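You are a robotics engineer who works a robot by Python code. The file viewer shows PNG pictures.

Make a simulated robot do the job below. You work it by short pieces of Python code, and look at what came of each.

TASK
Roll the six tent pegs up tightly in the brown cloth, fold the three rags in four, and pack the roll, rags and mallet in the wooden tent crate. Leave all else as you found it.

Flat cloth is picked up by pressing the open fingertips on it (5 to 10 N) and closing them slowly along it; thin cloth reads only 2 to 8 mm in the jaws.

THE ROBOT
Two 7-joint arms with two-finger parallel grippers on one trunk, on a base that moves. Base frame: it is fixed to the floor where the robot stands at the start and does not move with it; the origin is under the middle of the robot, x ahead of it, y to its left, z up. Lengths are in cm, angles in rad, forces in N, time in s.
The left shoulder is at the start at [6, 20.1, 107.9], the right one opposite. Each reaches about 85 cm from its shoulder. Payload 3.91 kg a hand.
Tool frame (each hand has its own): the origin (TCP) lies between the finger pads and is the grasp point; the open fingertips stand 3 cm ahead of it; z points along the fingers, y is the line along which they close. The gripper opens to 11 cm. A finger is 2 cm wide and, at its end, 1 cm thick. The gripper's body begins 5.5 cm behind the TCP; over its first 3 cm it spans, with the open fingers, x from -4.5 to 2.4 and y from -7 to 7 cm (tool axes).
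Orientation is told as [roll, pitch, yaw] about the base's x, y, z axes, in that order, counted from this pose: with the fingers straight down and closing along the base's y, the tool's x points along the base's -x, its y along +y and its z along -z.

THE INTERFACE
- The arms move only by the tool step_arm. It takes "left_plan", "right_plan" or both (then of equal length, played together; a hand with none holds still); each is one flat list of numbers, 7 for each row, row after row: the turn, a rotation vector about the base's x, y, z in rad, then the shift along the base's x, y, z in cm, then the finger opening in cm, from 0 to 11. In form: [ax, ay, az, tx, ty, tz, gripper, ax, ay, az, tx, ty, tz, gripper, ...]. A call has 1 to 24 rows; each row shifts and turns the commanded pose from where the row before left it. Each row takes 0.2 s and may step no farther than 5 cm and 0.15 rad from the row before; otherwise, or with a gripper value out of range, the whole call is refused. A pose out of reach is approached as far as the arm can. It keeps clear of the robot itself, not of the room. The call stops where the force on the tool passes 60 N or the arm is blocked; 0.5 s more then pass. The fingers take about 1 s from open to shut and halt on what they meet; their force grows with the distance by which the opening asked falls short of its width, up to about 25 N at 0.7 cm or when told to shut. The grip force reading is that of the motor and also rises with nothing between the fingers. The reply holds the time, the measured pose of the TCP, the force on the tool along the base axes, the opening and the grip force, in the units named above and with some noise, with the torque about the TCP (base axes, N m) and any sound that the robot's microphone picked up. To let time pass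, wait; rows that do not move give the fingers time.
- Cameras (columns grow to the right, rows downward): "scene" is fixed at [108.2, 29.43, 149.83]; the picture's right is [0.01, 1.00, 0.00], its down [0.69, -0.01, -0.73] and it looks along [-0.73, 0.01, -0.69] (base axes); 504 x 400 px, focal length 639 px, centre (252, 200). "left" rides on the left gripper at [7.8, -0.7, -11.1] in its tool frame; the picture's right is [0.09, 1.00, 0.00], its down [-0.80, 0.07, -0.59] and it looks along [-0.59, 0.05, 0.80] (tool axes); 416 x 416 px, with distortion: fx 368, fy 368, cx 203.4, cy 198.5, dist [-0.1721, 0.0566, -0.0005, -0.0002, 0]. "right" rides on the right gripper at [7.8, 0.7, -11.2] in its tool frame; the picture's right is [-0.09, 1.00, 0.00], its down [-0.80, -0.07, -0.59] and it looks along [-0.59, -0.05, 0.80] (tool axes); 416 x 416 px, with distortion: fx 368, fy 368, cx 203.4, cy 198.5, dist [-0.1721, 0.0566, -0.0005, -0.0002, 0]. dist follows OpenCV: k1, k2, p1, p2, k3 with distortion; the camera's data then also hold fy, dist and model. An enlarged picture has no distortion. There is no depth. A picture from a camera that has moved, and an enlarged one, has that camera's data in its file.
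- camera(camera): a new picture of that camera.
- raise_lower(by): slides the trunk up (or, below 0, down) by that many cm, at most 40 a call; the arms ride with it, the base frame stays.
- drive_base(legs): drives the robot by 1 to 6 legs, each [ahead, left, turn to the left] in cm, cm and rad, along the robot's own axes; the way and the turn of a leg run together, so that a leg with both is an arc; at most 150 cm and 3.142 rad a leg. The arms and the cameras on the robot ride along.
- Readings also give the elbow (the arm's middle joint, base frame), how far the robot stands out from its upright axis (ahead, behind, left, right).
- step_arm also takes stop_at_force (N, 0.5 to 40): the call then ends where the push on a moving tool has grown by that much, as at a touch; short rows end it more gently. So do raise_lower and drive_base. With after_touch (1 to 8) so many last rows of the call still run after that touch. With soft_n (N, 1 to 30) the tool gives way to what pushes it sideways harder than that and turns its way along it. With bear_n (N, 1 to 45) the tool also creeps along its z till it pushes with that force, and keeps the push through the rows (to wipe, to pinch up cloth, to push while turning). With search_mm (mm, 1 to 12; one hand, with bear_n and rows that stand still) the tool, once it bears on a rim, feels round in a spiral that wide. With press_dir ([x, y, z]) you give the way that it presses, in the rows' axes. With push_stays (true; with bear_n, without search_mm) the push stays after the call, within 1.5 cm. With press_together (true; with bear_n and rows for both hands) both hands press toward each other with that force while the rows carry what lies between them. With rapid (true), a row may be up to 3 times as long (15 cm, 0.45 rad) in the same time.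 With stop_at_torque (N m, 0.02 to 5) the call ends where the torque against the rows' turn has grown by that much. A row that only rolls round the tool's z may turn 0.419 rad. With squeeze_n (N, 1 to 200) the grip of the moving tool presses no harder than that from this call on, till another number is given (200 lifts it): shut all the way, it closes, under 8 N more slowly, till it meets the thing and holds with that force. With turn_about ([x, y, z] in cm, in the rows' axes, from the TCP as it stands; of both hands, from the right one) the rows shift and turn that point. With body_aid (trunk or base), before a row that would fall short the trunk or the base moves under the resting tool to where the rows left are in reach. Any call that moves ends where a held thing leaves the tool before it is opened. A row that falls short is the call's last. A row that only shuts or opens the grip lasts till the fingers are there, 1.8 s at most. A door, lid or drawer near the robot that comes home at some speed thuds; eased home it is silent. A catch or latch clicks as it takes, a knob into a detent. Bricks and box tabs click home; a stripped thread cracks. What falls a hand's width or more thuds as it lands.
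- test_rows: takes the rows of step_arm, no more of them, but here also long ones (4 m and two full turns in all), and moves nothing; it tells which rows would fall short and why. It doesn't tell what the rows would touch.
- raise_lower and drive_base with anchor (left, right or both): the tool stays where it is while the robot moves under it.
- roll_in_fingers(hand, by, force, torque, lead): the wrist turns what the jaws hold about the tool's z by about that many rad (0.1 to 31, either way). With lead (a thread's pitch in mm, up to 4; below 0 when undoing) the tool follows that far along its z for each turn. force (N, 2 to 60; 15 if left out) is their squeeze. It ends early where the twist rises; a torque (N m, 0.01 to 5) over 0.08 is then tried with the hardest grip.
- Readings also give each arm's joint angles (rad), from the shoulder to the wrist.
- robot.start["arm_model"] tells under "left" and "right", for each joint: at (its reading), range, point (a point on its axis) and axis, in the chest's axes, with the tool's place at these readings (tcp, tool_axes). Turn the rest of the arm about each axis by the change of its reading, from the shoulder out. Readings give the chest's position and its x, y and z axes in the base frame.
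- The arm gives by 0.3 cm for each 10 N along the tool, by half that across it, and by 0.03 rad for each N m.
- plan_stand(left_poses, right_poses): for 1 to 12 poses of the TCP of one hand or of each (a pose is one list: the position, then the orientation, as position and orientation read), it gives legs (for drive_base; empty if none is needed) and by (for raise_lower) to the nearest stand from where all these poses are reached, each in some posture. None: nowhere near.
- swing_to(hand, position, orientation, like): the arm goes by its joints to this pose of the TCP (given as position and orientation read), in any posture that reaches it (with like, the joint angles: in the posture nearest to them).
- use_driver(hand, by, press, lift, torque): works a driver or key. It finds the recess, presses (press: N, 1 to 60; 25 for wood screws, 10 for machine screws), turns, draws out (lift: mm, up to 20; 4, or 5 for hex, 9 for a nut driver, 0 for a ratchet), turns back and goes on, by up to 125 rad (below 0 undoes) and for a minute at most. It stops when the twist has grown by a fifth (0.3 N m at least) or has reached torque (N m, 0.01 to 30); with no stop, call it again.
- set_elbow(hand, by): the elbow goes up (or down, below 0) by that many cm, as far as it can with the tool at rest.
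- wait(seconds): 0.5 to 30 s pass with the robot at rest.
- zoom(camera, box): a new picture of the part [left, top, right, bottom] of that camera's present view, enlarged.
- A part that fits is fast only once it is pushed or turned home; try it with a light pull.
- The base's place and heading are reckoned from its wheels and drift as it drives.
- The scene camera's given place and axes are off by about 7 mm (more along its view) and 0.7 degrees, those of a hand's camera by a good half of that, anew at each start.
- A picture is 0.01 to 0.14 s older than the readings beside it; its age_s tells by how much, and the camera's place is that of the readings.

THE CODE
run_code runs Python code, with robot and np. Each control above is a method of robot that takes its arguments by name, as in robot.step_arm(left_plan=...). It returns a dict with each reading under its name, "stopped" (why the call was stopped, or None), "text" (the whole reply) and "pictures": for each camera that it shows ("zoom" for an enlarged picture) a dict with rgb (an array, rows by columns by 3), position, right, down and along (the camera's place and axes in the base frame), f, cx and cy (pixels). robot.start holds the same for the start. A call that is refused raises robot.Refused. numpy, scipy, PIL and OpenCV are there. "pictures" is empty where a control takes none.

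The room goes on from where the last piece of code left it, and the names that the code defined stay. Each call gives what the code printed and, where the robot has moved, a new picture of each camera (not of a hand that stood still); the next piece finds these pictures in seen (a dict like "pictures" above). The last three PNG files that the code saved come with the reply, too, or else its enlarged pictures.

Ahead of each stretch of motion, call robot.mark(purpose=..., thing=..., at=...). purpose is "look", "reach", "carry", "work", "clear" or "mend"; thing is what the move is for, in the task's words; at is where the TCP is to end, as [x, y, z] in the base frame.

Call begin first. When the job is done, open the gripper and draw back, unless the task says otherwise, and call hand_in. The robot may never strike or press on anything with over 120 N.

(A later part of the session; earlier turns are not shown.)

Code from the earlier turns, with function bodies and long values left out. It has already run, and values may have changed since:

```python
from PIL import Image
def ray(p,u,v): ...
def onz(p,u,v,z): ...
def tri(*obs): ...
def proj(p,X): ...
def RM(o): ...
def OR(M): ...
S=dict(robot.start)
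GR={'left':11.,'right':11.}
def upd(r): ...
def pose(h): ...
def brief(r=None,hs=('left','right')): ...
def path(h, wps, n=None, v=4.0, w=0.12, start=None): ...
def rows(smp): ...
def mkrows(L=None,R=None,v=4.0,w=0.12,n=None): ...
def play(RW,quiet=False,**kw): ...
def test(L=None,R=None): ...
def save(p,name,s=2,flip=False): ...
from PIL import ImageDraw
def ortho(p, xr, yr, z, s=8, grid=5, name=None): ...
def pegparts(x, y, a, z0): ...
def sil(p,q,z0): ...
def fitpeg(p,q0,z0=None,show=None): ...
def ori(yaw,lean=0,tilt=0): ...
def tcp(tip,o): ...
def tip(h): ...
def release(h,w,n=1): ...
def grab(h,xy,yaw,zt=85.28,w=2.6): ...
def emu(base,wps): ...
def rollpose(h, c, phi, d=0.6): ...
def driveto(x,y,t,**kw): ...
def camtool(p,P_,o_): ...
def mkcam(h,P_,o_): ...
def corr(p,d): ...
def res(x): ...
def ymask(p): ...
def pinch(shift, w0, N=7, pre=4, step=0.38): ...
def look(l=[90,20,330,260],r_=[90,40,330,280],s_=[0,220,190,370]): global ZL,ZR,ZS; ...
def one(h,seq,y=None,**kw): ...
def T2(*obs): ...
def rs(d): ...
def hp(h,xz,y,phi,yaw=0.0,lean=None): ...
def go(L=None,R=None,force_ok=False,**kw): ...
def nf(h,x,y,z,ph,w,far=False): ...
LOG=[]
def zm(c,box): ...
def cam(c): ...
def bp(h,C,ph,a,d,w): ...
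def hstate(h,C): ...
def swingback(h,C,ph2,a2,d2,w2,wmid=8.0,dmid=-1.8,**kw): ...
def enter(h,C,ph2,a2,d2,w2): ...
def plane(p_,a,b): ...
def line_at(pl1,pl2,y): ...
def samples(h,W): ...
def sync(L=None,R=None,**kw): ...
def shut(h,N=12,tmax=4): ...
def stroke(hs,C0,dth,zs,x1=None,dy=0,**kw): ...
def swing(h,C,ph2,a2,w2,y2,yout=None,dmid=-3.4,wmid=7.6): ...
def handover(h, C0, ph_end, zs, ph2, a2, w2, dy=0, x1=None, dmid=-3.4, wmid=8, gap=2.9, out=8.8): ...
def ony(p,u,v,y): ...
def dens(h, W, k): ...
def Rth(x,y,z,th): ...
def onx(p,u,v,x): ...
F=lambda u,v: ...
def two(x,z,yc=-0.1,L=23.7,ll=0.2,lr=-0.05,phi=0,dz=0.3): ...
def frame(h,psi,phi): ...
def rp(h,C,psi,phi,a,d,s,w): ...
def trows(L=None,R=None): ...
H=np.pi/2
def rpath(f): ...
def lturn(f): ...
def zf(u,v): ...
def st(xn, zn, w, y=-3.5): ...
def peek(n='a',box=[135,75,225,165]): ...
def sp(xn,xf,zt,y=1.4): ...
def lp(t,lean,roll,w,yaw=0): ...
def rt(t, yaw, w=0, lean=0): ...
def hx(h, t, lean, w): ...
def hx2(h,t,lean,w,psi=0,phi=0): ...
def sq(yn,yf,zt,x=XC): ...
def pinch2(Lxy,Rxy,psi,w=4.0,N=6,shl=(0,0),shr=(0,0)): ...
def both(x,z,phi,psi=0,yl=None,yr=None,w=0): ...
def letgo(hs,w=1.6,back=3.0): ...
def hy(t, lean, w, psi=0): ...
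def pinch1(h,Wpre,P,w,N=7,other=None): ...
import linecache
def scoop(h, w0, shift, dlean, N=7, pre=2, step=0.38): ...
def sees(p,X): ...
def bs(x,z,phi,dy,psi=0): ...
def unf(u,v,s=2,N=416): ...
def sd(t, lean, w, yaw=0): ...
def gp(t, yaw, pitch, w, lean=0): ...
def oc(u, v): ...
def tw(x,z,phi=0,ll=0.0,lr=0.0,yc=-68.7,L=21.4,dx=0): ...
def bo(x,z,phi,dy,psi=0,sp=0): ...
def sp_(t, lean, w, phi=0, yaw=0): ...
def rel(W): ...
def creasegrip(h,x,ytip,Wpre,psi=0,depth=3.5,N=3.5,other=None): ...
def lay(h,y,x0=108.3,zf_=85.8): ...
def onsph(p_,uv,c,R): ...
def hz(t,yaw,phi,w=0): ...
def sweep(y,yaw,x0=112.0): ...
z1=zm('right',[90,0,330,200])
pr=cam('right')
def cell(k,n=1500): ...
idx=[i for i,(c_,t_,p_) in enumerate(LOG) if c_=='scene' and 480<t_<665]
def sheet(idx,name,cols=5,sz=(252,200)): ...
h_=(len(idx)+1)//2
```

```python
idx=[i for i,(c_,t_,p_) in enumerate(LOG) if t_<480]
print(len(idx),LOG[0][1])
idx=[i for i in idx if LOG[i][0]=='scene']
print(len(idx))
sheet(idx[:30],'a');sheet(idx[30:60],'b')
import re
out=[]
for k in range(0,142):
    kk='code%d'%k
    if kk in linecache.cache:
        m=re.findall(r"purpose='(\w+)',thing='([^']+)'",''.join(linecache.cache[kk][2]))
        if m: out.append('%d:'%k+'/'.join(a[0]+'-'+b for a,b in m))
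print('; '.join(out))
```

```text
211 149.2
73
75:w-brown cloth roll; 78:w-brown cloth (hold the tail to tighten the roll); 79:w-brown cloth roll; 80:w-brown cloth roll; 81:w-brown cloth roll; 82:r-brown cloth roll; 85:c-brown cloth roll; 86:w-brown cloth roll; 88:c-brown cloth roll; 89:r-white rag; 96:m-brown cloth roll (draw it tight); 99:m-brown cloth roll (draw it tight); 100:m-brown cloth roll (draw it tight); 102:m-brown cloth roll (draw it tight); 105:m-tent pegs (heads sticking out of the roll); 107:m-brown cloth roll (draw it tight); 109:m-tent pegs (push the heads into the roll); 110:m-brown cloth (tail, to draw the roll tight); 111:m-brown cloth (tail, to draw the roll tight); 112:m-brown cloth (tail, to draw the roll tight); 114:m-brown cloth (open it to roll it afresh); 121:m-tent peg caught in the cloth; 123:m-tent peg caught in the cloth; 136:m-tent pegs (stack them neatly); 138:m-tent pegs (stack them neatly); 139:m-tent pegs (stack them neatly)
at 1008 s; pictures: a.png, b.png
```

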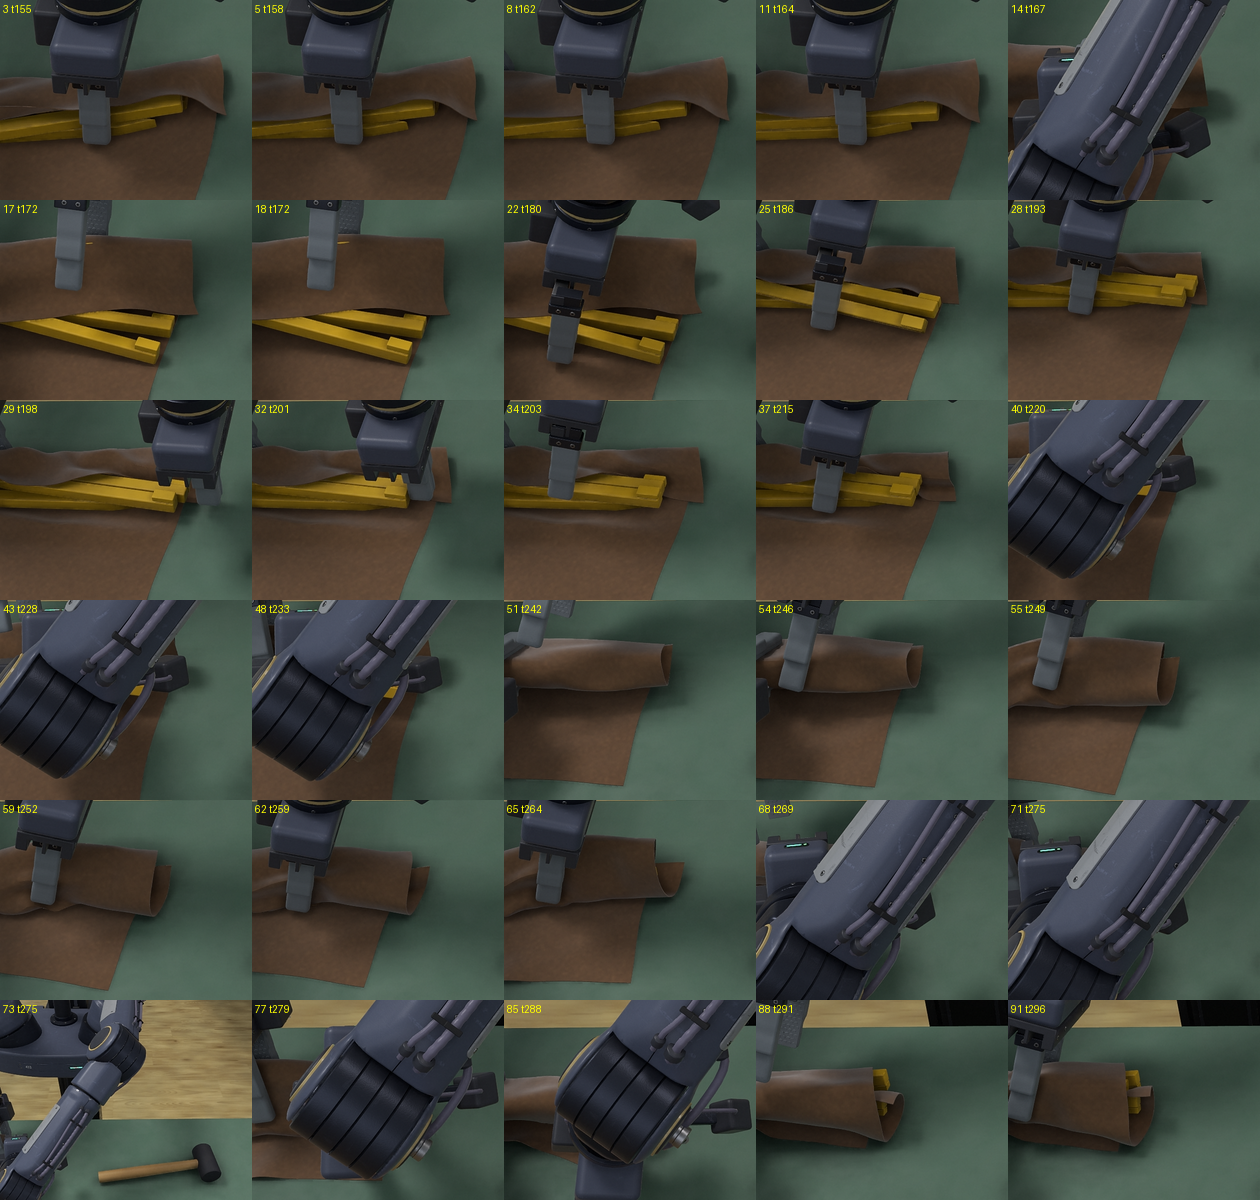

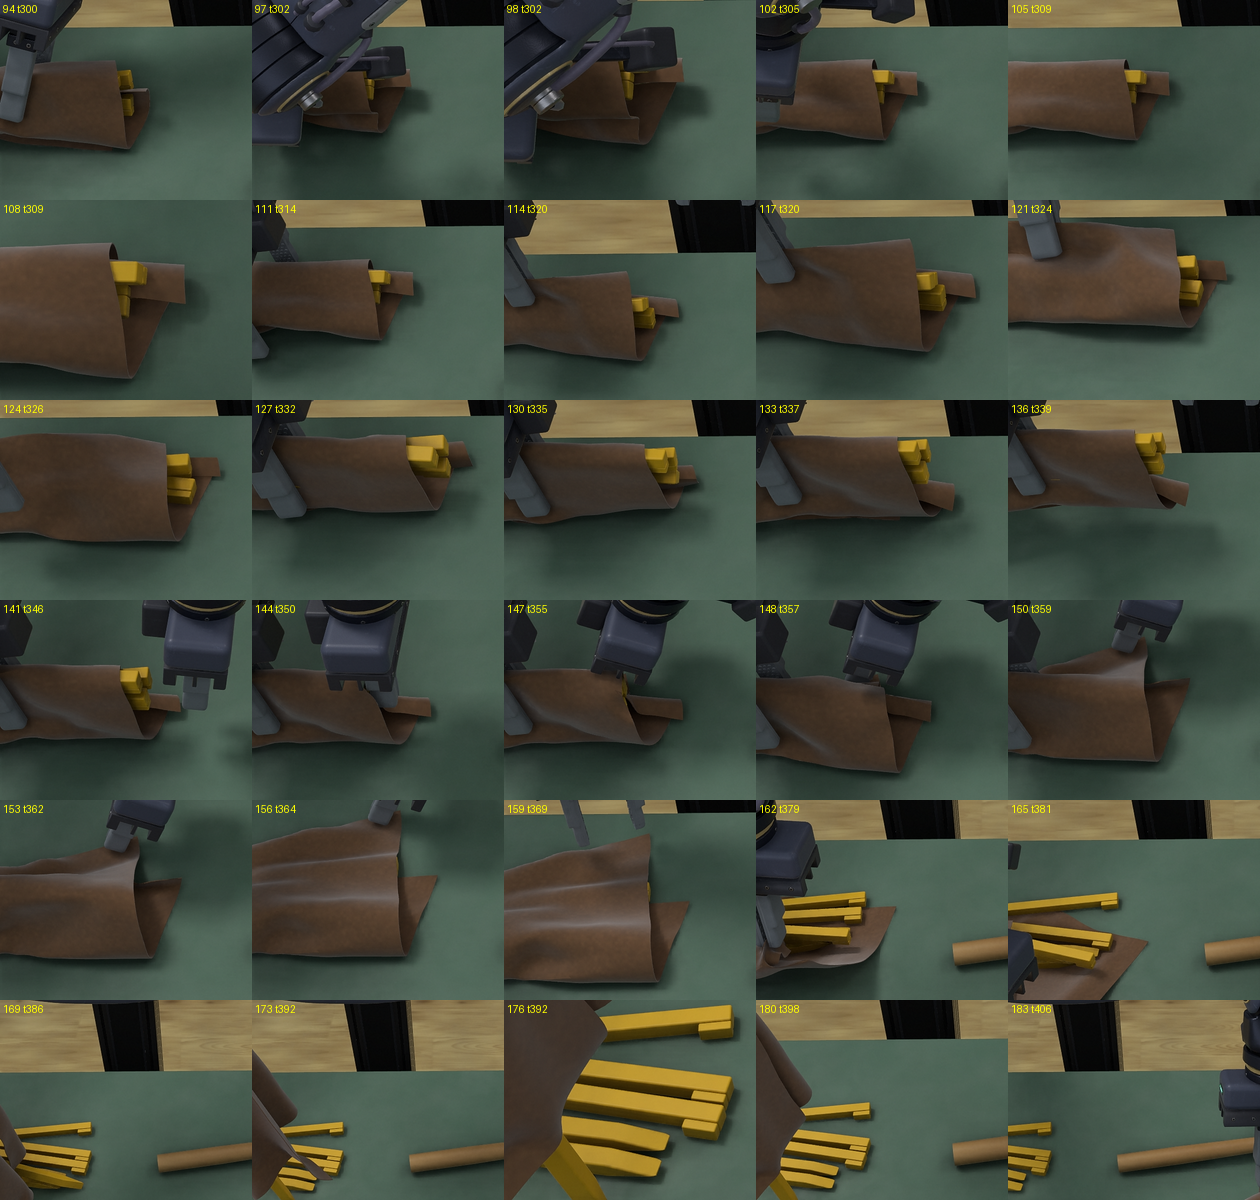

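```python
WL=[hz((72,38,101),-H,0,4.5),hz((86,25,101),-H,0,4),hz((90.5,17,98),-H,0,4)]
WR=[hz((91,4,105),3*H-1.0,-0.05,7),hz((92,-5,103),3*H-2.1,0,5),hz((92.5,-8,98),H,0,4)]
t=test(WL,WR)
if 'every row is in reach' in t['text']:
    robot.mark(purpose='mend',thing='brown cloth (take its corners)',at=[92.5,-8,101])
    RW={'right':dens('right',WR,8),'left':rows(path('left',[hz((64,43,98),-H,0,5)]+WL,24,4,0.145))}
    r=play(RW)
    pl=cam('left');pr=cam('right')
    zl=zm('left',[60,0,380,230]);zr=zm('right',[60,20,380,270])
    save(zl,'a',flip=True);save(zr,'b',flip=True)
    a=ortho(pl,(82,104),(-2,22),86.8,s=26,grid=2);b=ortho(pr,(82,104),(-16,8),86.8,s=26,grid=2)
    im=Image.new('RGB',(a.size[0]*2,a.size[1]));im.paste(a,(0,0));im.paste(b,(a.size[0],0));im.save('c.png')
```

```text
every row is in reach
right p [92.41, -8.19, 100.96] o [0.002, 0.007, 1.573] F [-0.2, 0.1, 0.2] w 4.0 gf 0.0
left p [90.63, 16.91, 101.0] o [0.003, -0.004, -1.569] F [0.4, 0.4, 0.2] w 3.92 gf 0.1
  > left joints allow a turn about the tool's z of: [2.094, -4.712]
  > right joints allow a turn about the tool's z of: [1.745, -4.538]
  > stops so far: 1, the hardest at 65 N
at 1014 s; pictures: scene, right, left, a.png, b.png, c.png
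```

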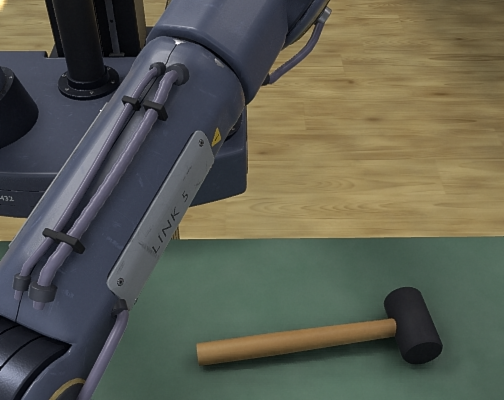

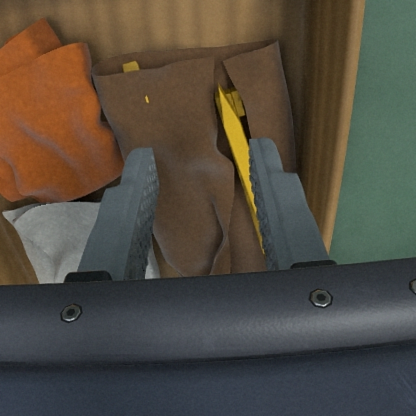

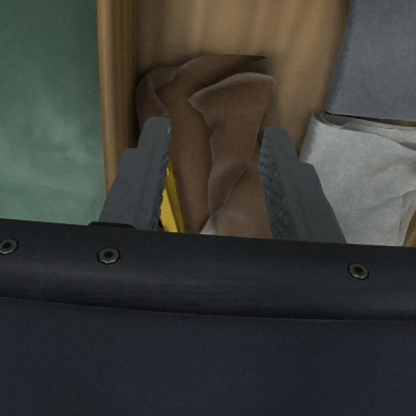

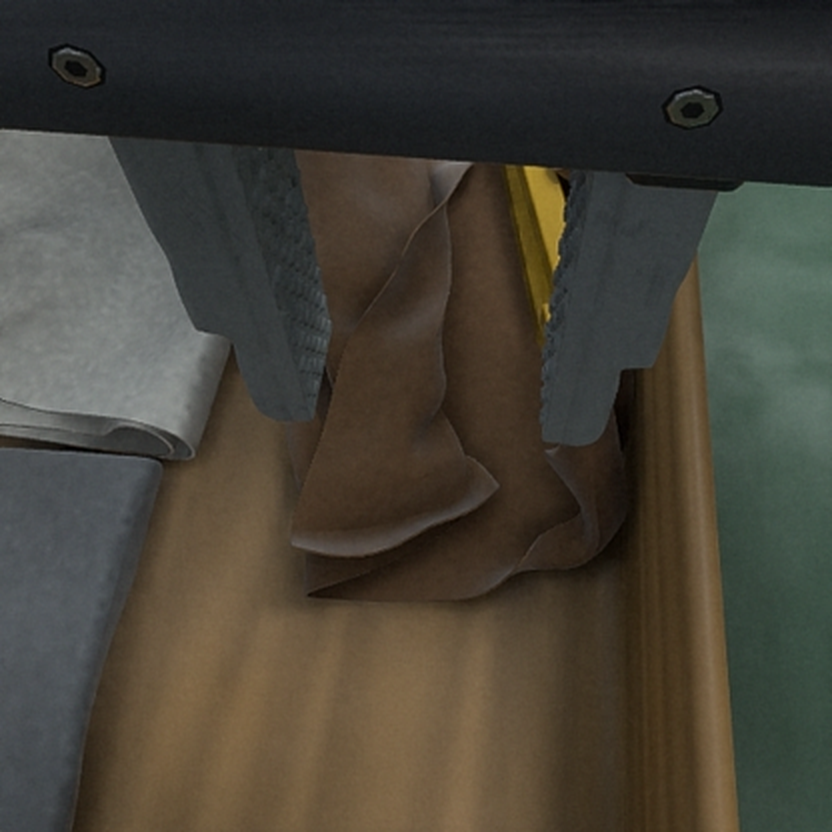

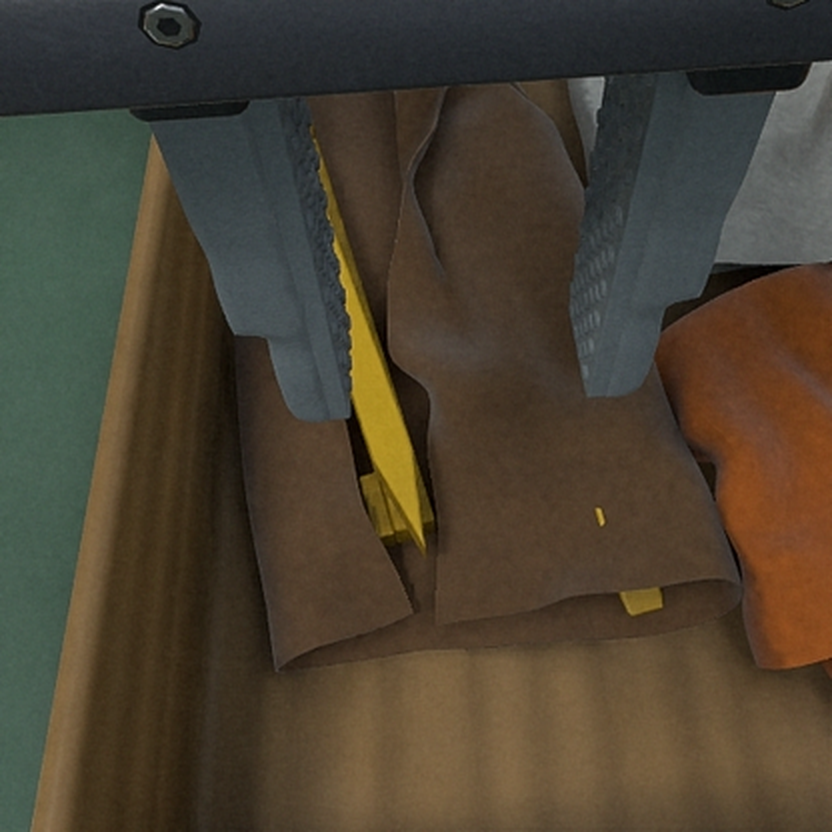

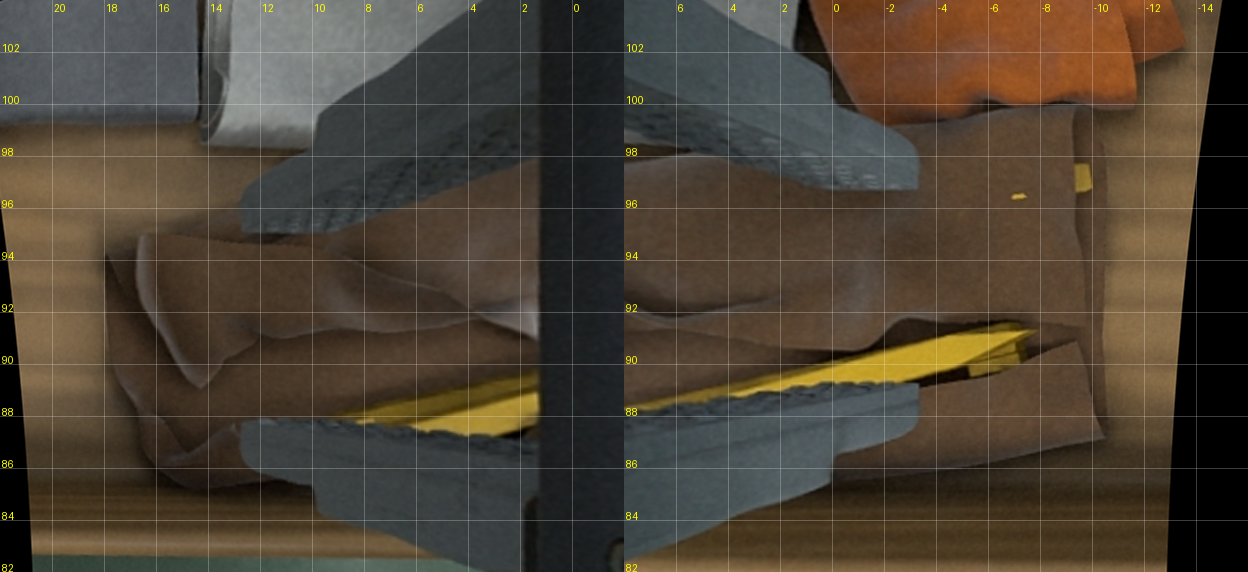

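```python
p8=[p for c_,t_,p in LOG if c_=='right' and abs(t_-1008)<1 and p['f']<400][-1]
def U(p_,u,v): return (p_,*unf(u,v))
def Z(p_,u,v): return (p_,*zf(u,v))
print('corner',tri(Z(zl,293,540),U(p8,382,768)))
print('fold end',tri(Z(zl,498,486),U(p8,510,700)))
print('base fold',tri(Z(zl,308,596),U(p8,398,797)))
print('edge cross',tri(Z(zl,445,195),U(p8,428,505)))
print('peg tip',tri(Z(zr,425,553),U(p8,415,318)))
print('poke',tri(Z(zr,600,517),U(p8,333,353)))
print('near flap corner',tri(Z(zl,548,448),U(p8,540,673)))
zz=zm('left',[170,30,300,140]);save(zz,'a',flip=True)
```

```text
corner (array([94.356, 17.256, 89.499]), [0.05, 0.05])
fold end (array([89.098, 14.981, 88.649]), [0.09, 0.09])
base fold (array([94.068, 18.073, 87.465]), [0.06, 0.06])
edge cross (array([91.391,  7.019, 91.598]), [0.06, 0.06])
peg tip (array([91.136, -8.102, 87.857]), [0.15, 0.15])
poke (array([96.277, -7.173, 86.858]), [0.13, 0.13])
near flap corner (array([87.88 , 14.637, 90.663]), [0.09, 0.09])
at 1014 s; pictures: a.png
```

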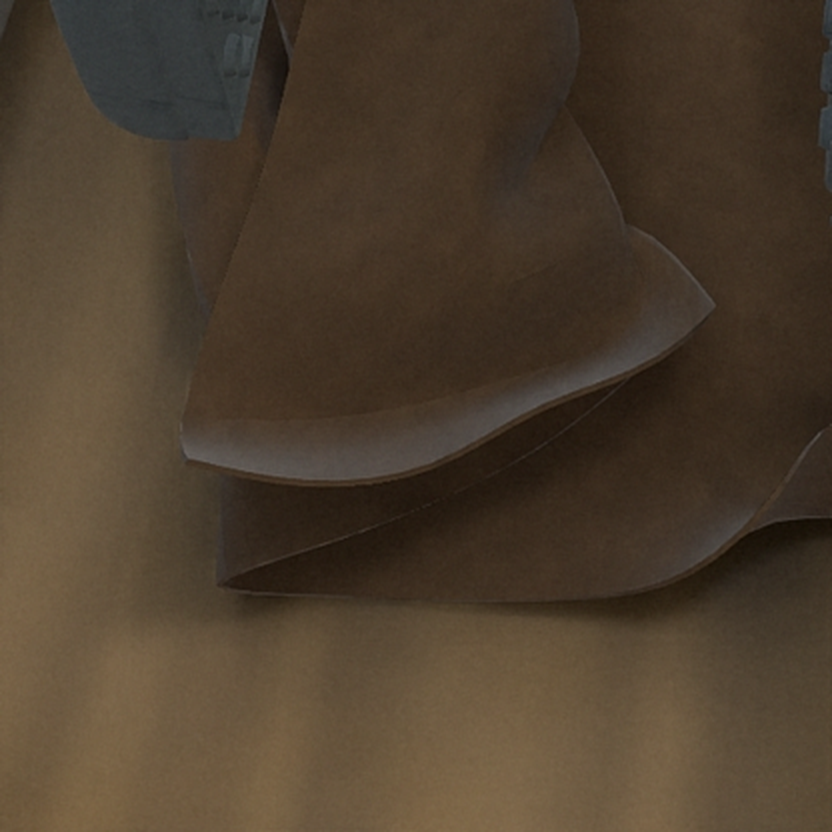

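```python
W=[hy((92,21,95),0.45,2.8,-0.7),hy((93.3,19.6,91.9),0.9,2.5),hy((93.3,17.8,90.3),0.9,2.5)]
G=hy((93.3,15.7,89.15),0.9,2.5)
t=test(W+[G],None)
if 'every row is in reach' in t['text']:
    robot.mark(purpose='mend',thing='brown cloth (take its corners)',at=[float(a) for a in G[0]])
    r=go(W,v=2.2,w=0.14,quiet=True)
    zz=zm('left',[120,40,320,200]);save(zz,'a',flip=True)
    r=go([G],v=0.9,stop_at_force=3,quiet=True)
    shut('left',20)
    zz=zm('left',[120,40,320,200]);save(zz,'b',flip=True)
```

```text
every row is in reach
left p [93.29, 18.13, 90.97] o [-0.899, -0.003, 0.003] F [-0.1, 0.4, -2.7] w 0.0 gf 19.6
  > left joints allow a turn about the tool's z of: [2.967, -3.491]
  > stops so far: 1, the hardest at 65 N
at 1020 s; pictures: scene, left, a.png, b.png
```

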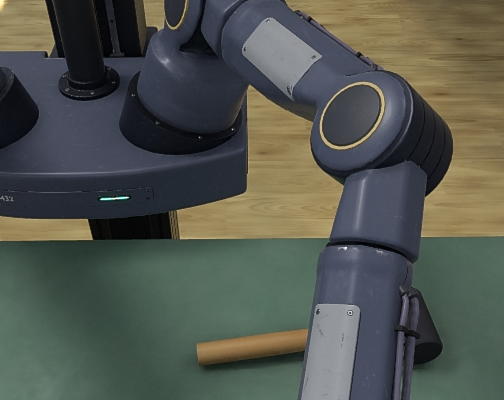

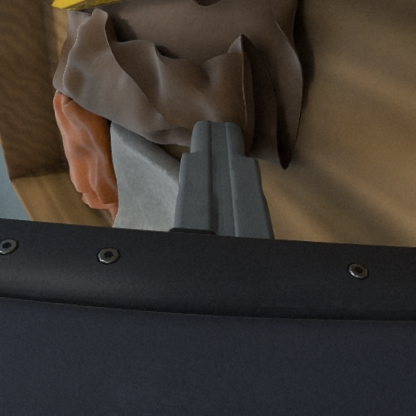

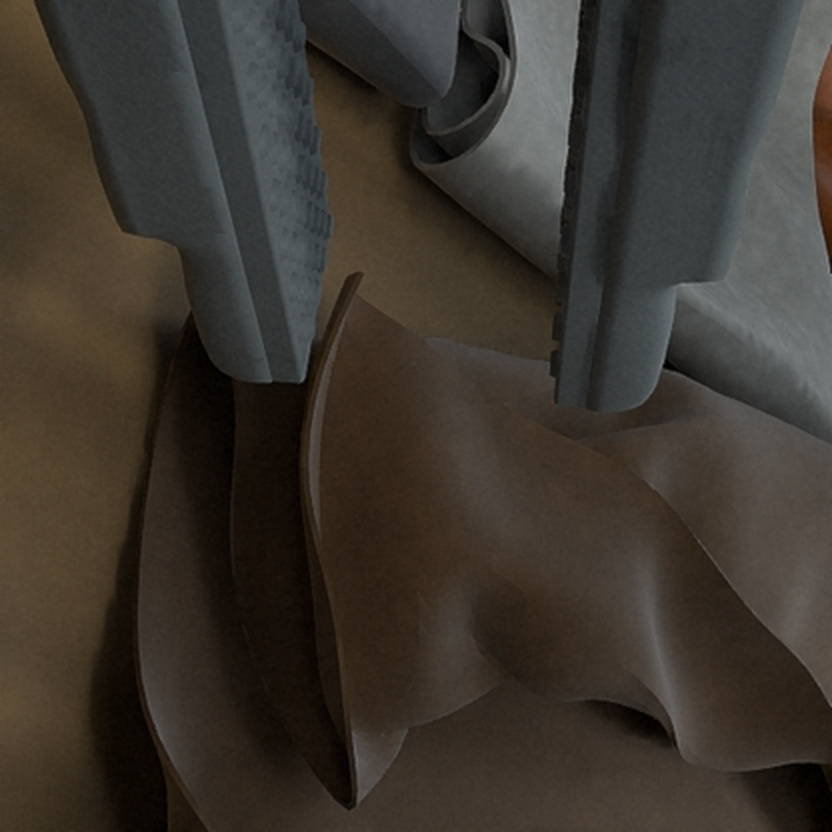

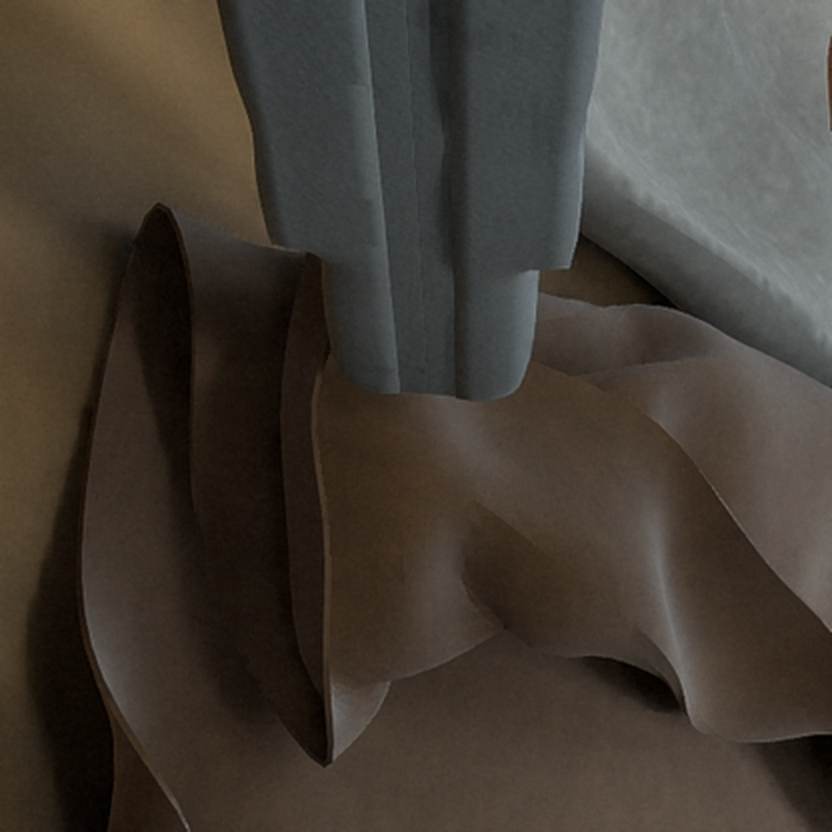

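```python
za=[p for c_,t_,p in LOG if c_=='left' and t_>1015 and p['f']>500]
z_a,z_b=za[-2],za[-1]
print('corner',tri(Z(zl,293,540),Z(z_a,358,272)))
print('fold end',tri(Z(zl,498,486),Z(z_a,352,805)),tri(Z(z_b,327,763),Z(z_a,352,805)))
print('lip',tri(Z(zl,345,556),Z(z_a,312,400)),tri(Z(zl,400,542),Z(z_a,305,530)))
print('base fold',tri(Z(zl,308,596),Z(z_b,160,205)))
print('free edge',tri(Z(zl,312,440),Z(z_a,470,365)),tri(Z(zl,330,370),Z(z_a,590,445)))
print(tip('left'),z_a['position'],z_b['position'])
```

```text
corner (array([94.706, 16.984, 88.362]), [0.09, 0.09])
fold end (array([89.188, 14.312, 86.881]), [0.03, 0.03]) (array([89.351, 13.768, 86.352]), [0.0, 0.0])
lip (array([93.186, 17.049, 87.891]), [0.05, 0.05]) (array([91.8  , 16.433, 87.514]), [0.01, 0.01])
base fold (array([94.303, 17.933, 86.621]), [0.05, 0.05])
free edge (array([94.953, 13.746, 87.602]), [0.14, 0.14]) (array([94.624, 11.543, 88.134]), [0.01, 0.01])
[93.303 15.782 89.103] [ 85.888  28.389 100.195] [85.725 26.338 98.896]
at 1020 s; pictures: none, as the robot has not moved
```

```python
r=go([hy((93.6,16.3,90),0.6,2.0),hy((93.8,16.3,89.4),0.28,3.1)],v=1.5,w=0.14,quiet=True,squeeze_n=200)
r=go([hy((93.8,16.25,86.95),0.25,3.1)],v=0.9,stop_at_force=3,quiet=True)
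zz=zm('left',[120,40,320,200]);save(zz,'a',flip=True)
r=play({'left':dens('left',[hy((93.8,15.4,87.05),0.25,0.6)],4)},quiet=True)
shut('left',20)
zz=zm('left',[120,40,320,200]);save(zz,'b',flip=True)
```

```text
left p [93.78, 16.12, 90.03] o [-0.251, -0.002, 0.005] F [0.0, 0.3, -0.2] w 0.17 gf 21.2
  > left joints allow a turn about the tool's z of: [3.491, -3.142]
  > stops so far: 1, the hardest at 65 N
at 1025 s; pictures: scene, left, a.png, b.png
```

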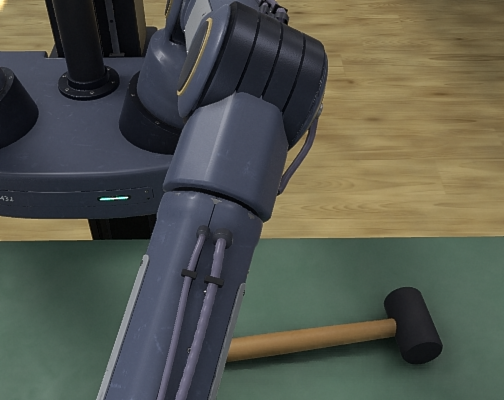

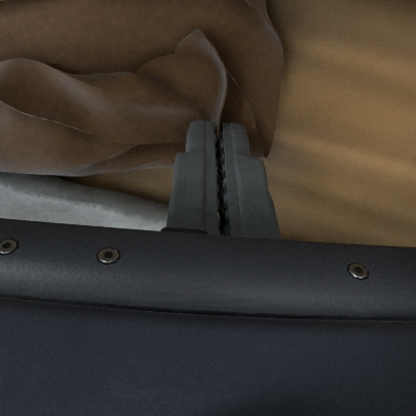

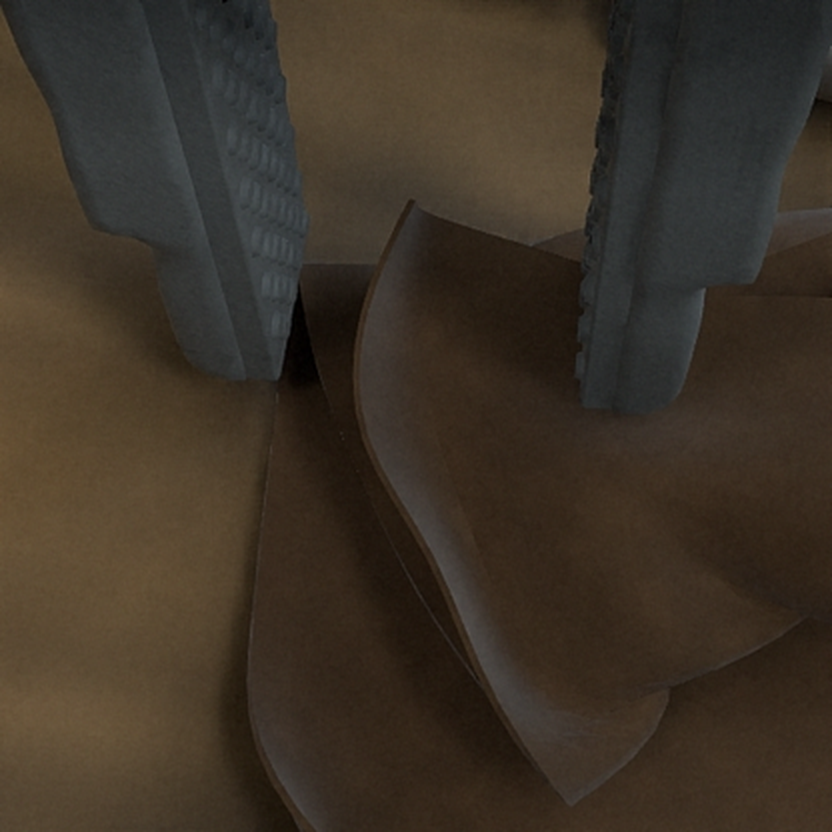

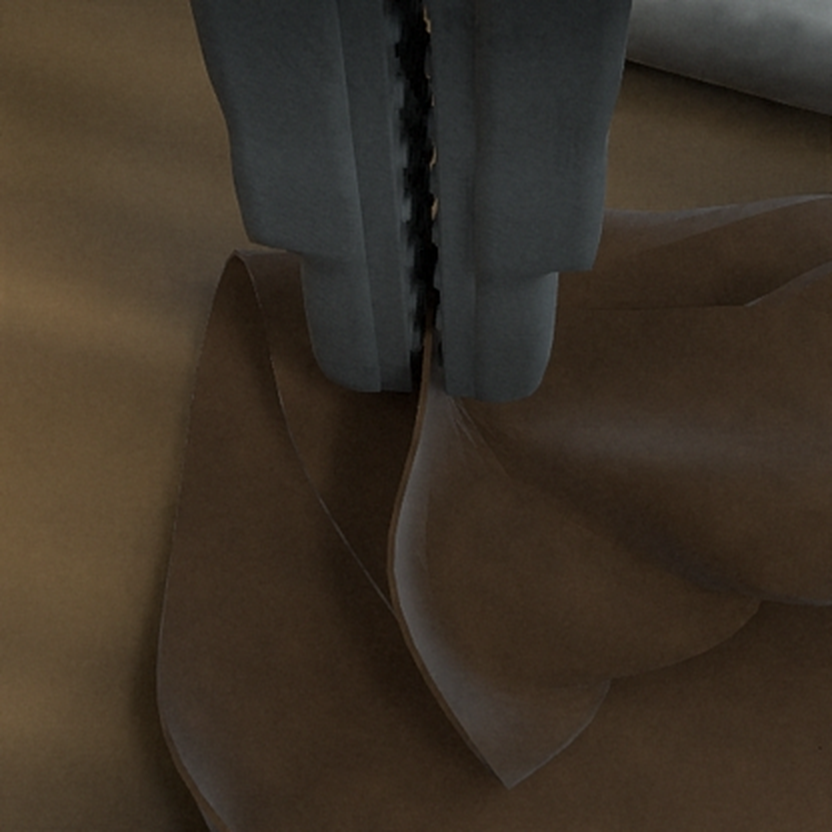

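```python
W=[hy((94,15.2,90),0.3,0,0),hx2('left',(95,14.5,94),0.3,0,0.8,-0.1),hx2('left',(96,13.8,97),0.45,0,0,-0.15)]
t=test(W,None)
if 'every row is in reach' in t['text']:
    r=go(W,v=1.6,w=0.13)
    pl=cam('left');pr=cam('right');save(pl,'a',flip=True)
    zr=zm('right',[60,20,380,270]);save(zr,'b',flip=True)
```

```text
every row is in reach
left p [95.55, 15.23, 99.59] o [0.164, -0.447, -1.642] F [0.5, 0.5, -1.4] w 0.17 gf 21.5
  > left joints allow a turn about the tool's z of: [1.745, -4.887]
  > stops so far: 1, the hardest at 65 N
at 1028 s; pictures: scene, left, a.png, b.png
```

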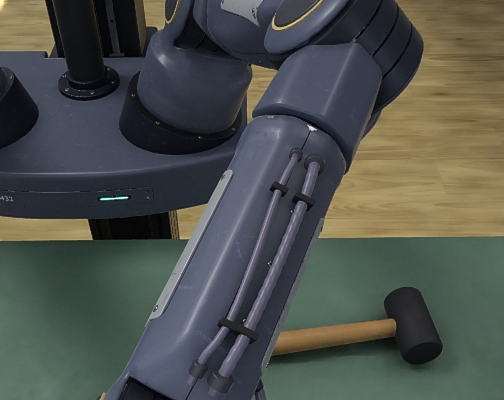

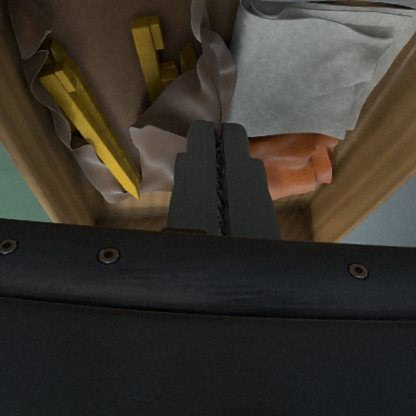

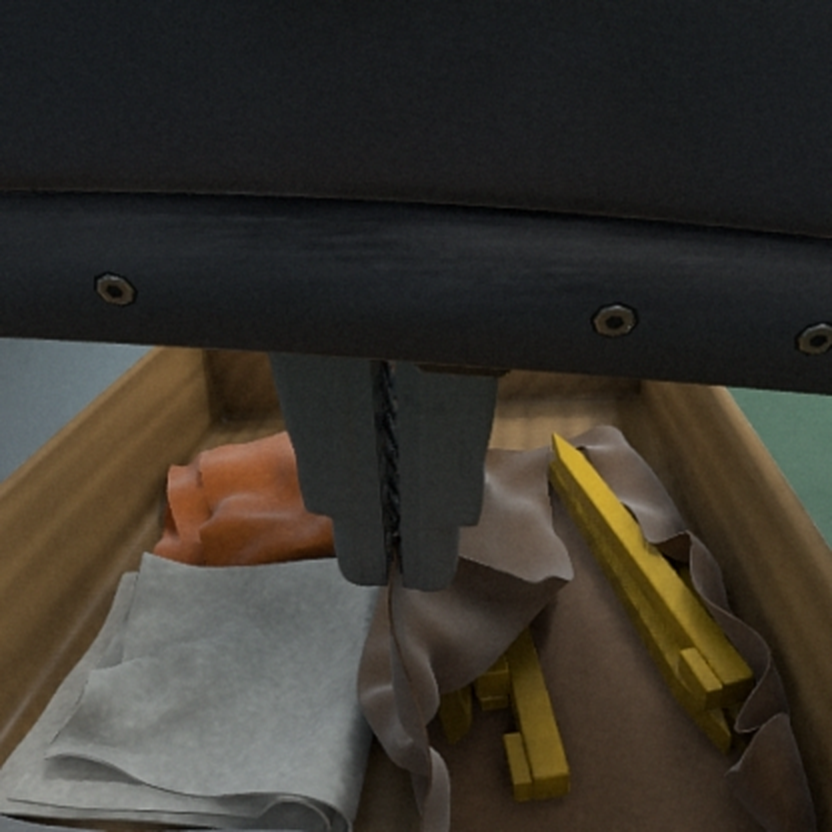

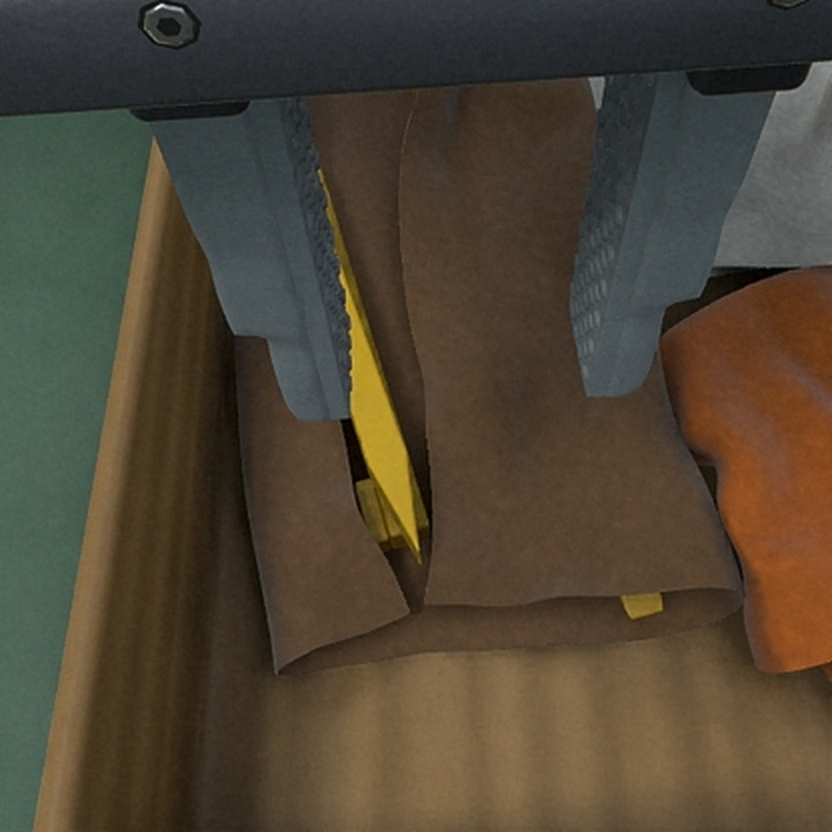

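```python
P=hz((93.15,-6.6,85.8),np.pi,0,3.6)
Wp=[hz((93,-7,93.5),np.pi-0.5,0,3.6)]
t=test(None,Wp+[P])
if 'every row is in reach' in t['text']:
    robot.mark(purpose='mend',thing='brown cloth (take its corners)',at=[float(a) for a in P[0]])
    go(None,Wp+[(P[0]+[0,0,4.2],P[1],3.6)],v=2.5,w=0.14,quiet=True,squeeze_n=200)
    pr=cam('right');ortho(pr,(84,102),(-14,4),86.3,s=40,grid=1,name='a')
    r=go(None,[(P[0]+[0,0,1.0],P[1],3.6),P],v=0.6,stop_at_force=3)
    print(tip('right'))
    pr=cam('right');save(pr,'b')
```

```text
every row is in reach
right p [93.24, -6.62, 89.01] o [-0.002, -0.005, 3.14] F [0.0, 0.0, 0.3] w 2.61 gf 0.0
STOPPED: stopped in row 8 (right hand): the force on the tool changed by as much as was asked; the commanded pose now lies on the row's line, as far along as the tool got
  > right joints allow a turn about the tool's z of: [3.316, -2.967]
  > stops so far: 1, the hardest at 65 N
  > stopped in row 8 (right hand): the force on the tool changed by as much as was asked; the commanded pose now lies on the row's line, as far along as the tool got
[93.225 -6.614 86.01 ]
at 1034 s; pictures: scene, right, a.png, b.png
```

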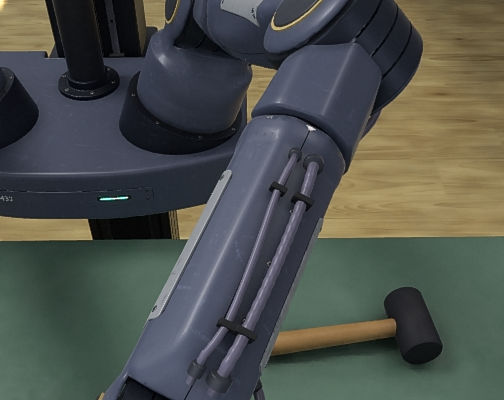

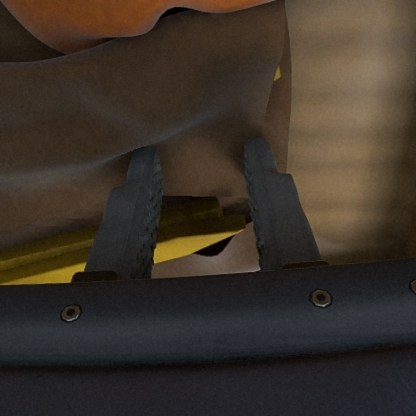

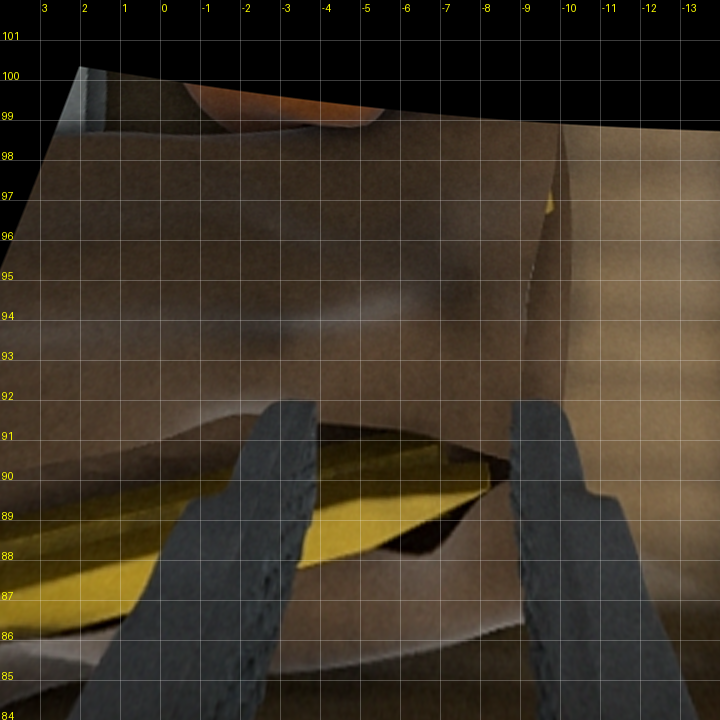

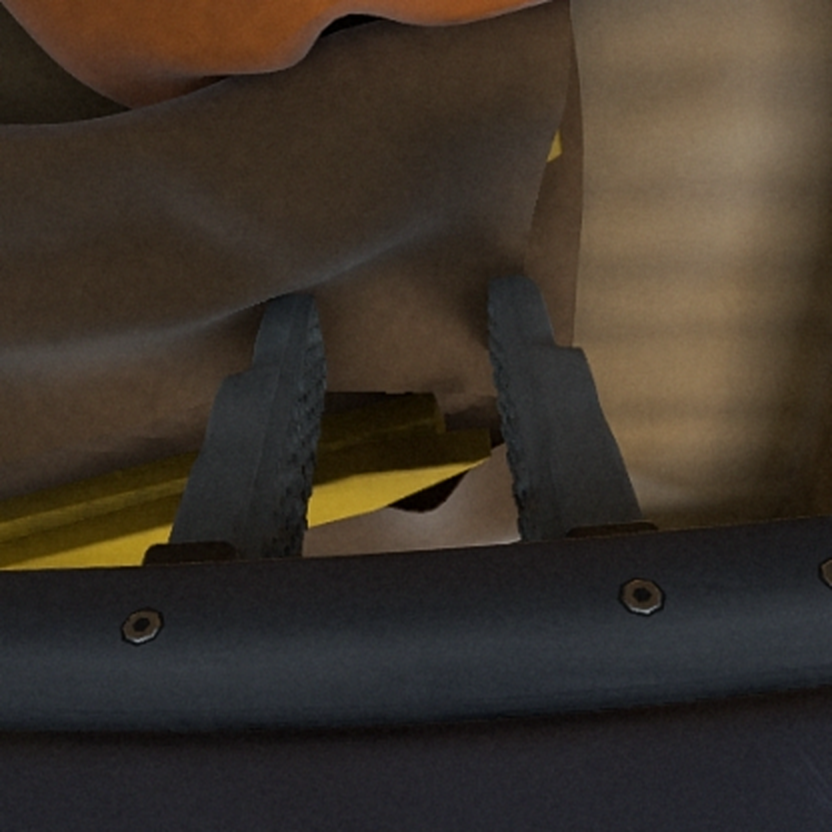

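```python
print(S['right_gripper_width'])
r=pinch({'right':(0,0.3)},3.5,N=6,pre=2)
if S['right_grasp_force']<12: r=play({'right':[[0]*7]},squeeze_n=20)
W=[hz((93.4,-6.3,88.5),np.pi,0),hz((94.5,-6.8,92.5),np.pi-0.7,-0.05),hz((96,-7.3,95.5),H,-0.15)]
if S['right_gripper_width']>0.12:
    r=go(None,W,v=1.5,w=0.14)
pl=cam('left');pr=cam('right');save(pl,'a',flip=True);save(pr,'b',flip=True)
print(np.linalg.norm(tip('left')-tip('right')))
```

```text
2.61
right p [93.22, -6.35, 88.96] o [-0.002, 0.0, -3.142] F [0.4, -1.1, 5.6] w 0.23 gf 12.1
  > right joints allow a turn about the tool's z of: [3.316, -2.967]
  > stops so far: 1, the hardest at 65 N
right p [95.5, -7.27, 98.14] o [-0.148, -0.003, 1.567] F [-0.5, 0.3, -0.6] w 0.2 gf 12.6
  > right joints allow a turn about the tool's z of: [1.745, -4.538]
  > stops so far: 1, the hardest at 65 N
21.21193215792165
at 1047 s; pictures: scene, right, a.png, b.png
```

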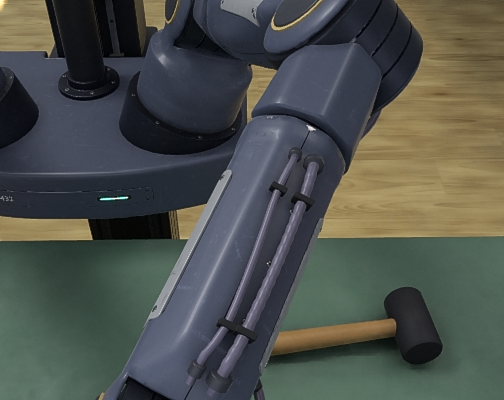

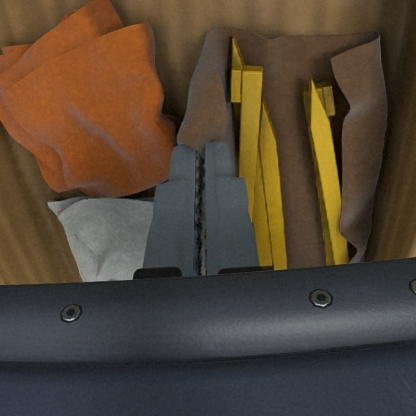

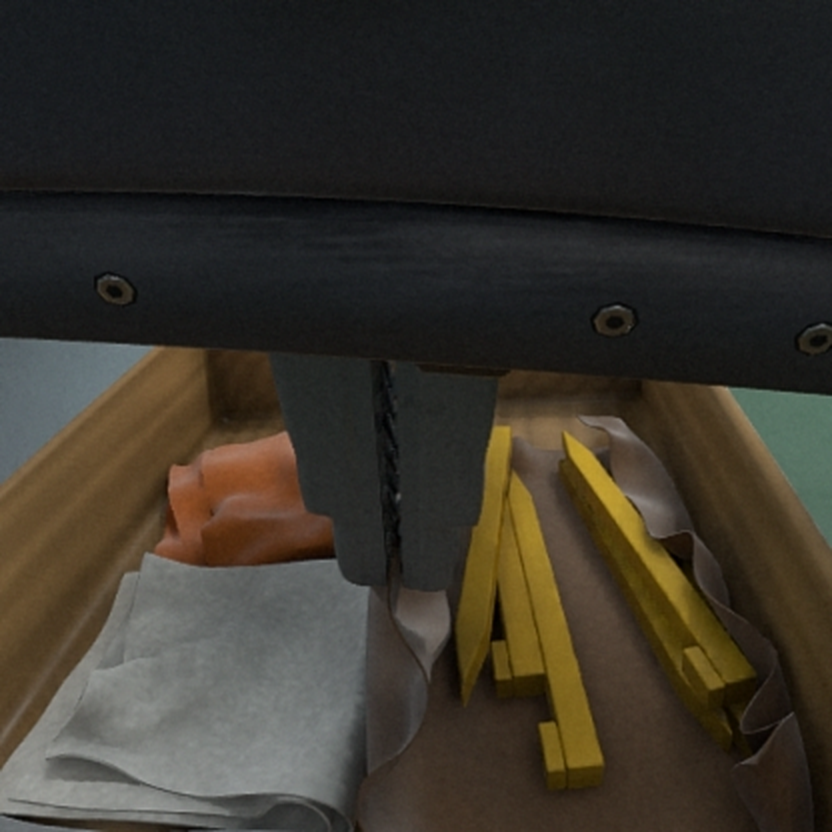

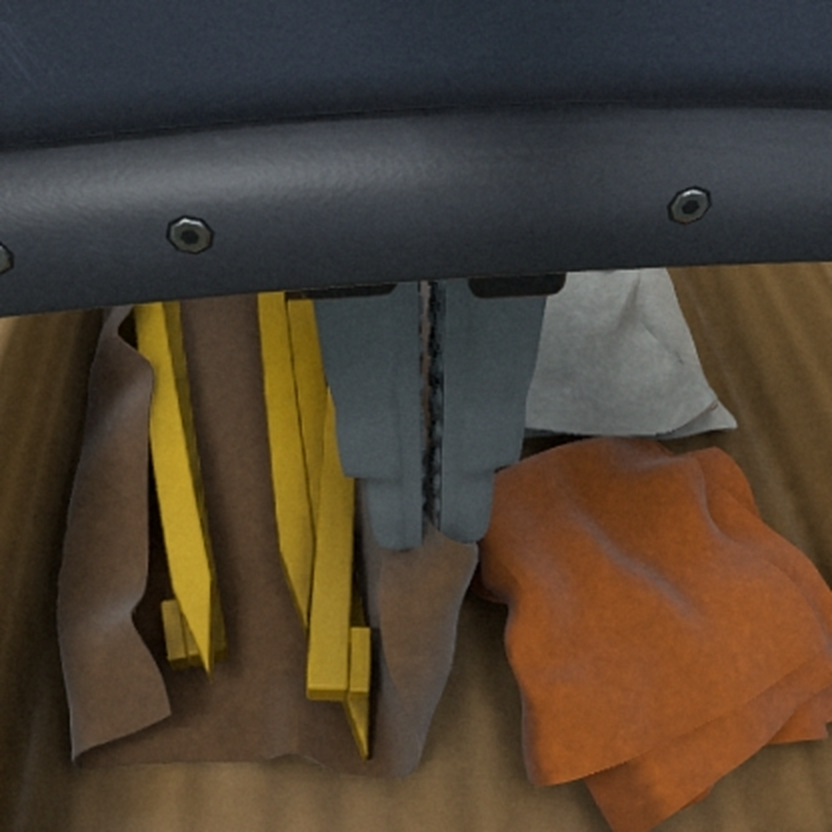

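```python
def t2(x,z,phi,ll,lr,yc=3.2,L=21.3,dz=0,dx=0):
    return hx2('left',(x+dx,yc+L/2,z+dz),ll,0,0,phi),hx2('right',(x-dx,yc-L/2,z-dz),-lr,0,0,phi)
seq=[t2(96.3,100,-0.18,0.45,0.1,dz=0.4),t2(96.5,106,-0.25,0.45,0.3),t2(96.3,112,-0.3,0.45,0.4),t2(95.5,117,-0.3,0.45,0.45)]
t=test([s[0] for s in seq],[s[1] for s in seq])
if 'every row is in reach' in t['text']:
    robot.mark(purpose='mend',thing='brown cloth (draw it from under the pegs)',at=[float(a) for a in seq[-1][1][0]])
    r=go([s[0] for s in seq[:2]],[s[1] for s in seq[:2]],v=1.1,squeeze_n=22)
    pl=cam('left');pr=cam('right');save(pl,'a',flip=True);save(pr,'b',flip=True)
```

```text
every row is in reach
left p [95.81, 15.13, 108.59] o [0.274, -0.436, -1.689] F [0.9, 0.2, -1.6] w 0.17 gf 21.5
right p [95.71, -8.25, 108.8] o [-0.264, -0.29, 1.644] F [-0.6, 0.6, -0.3] w 0.2 gf 25.0
  > left joints allow a turn about the tool's z of: [1.92, -4.887]
  > right joints allow a turn about the tool's z of: [1.92, -4.363]
  > stops so far: 1, the hardest at 65 N
at 1051 s; pictures: scene, right, left, a.png, b.png
```

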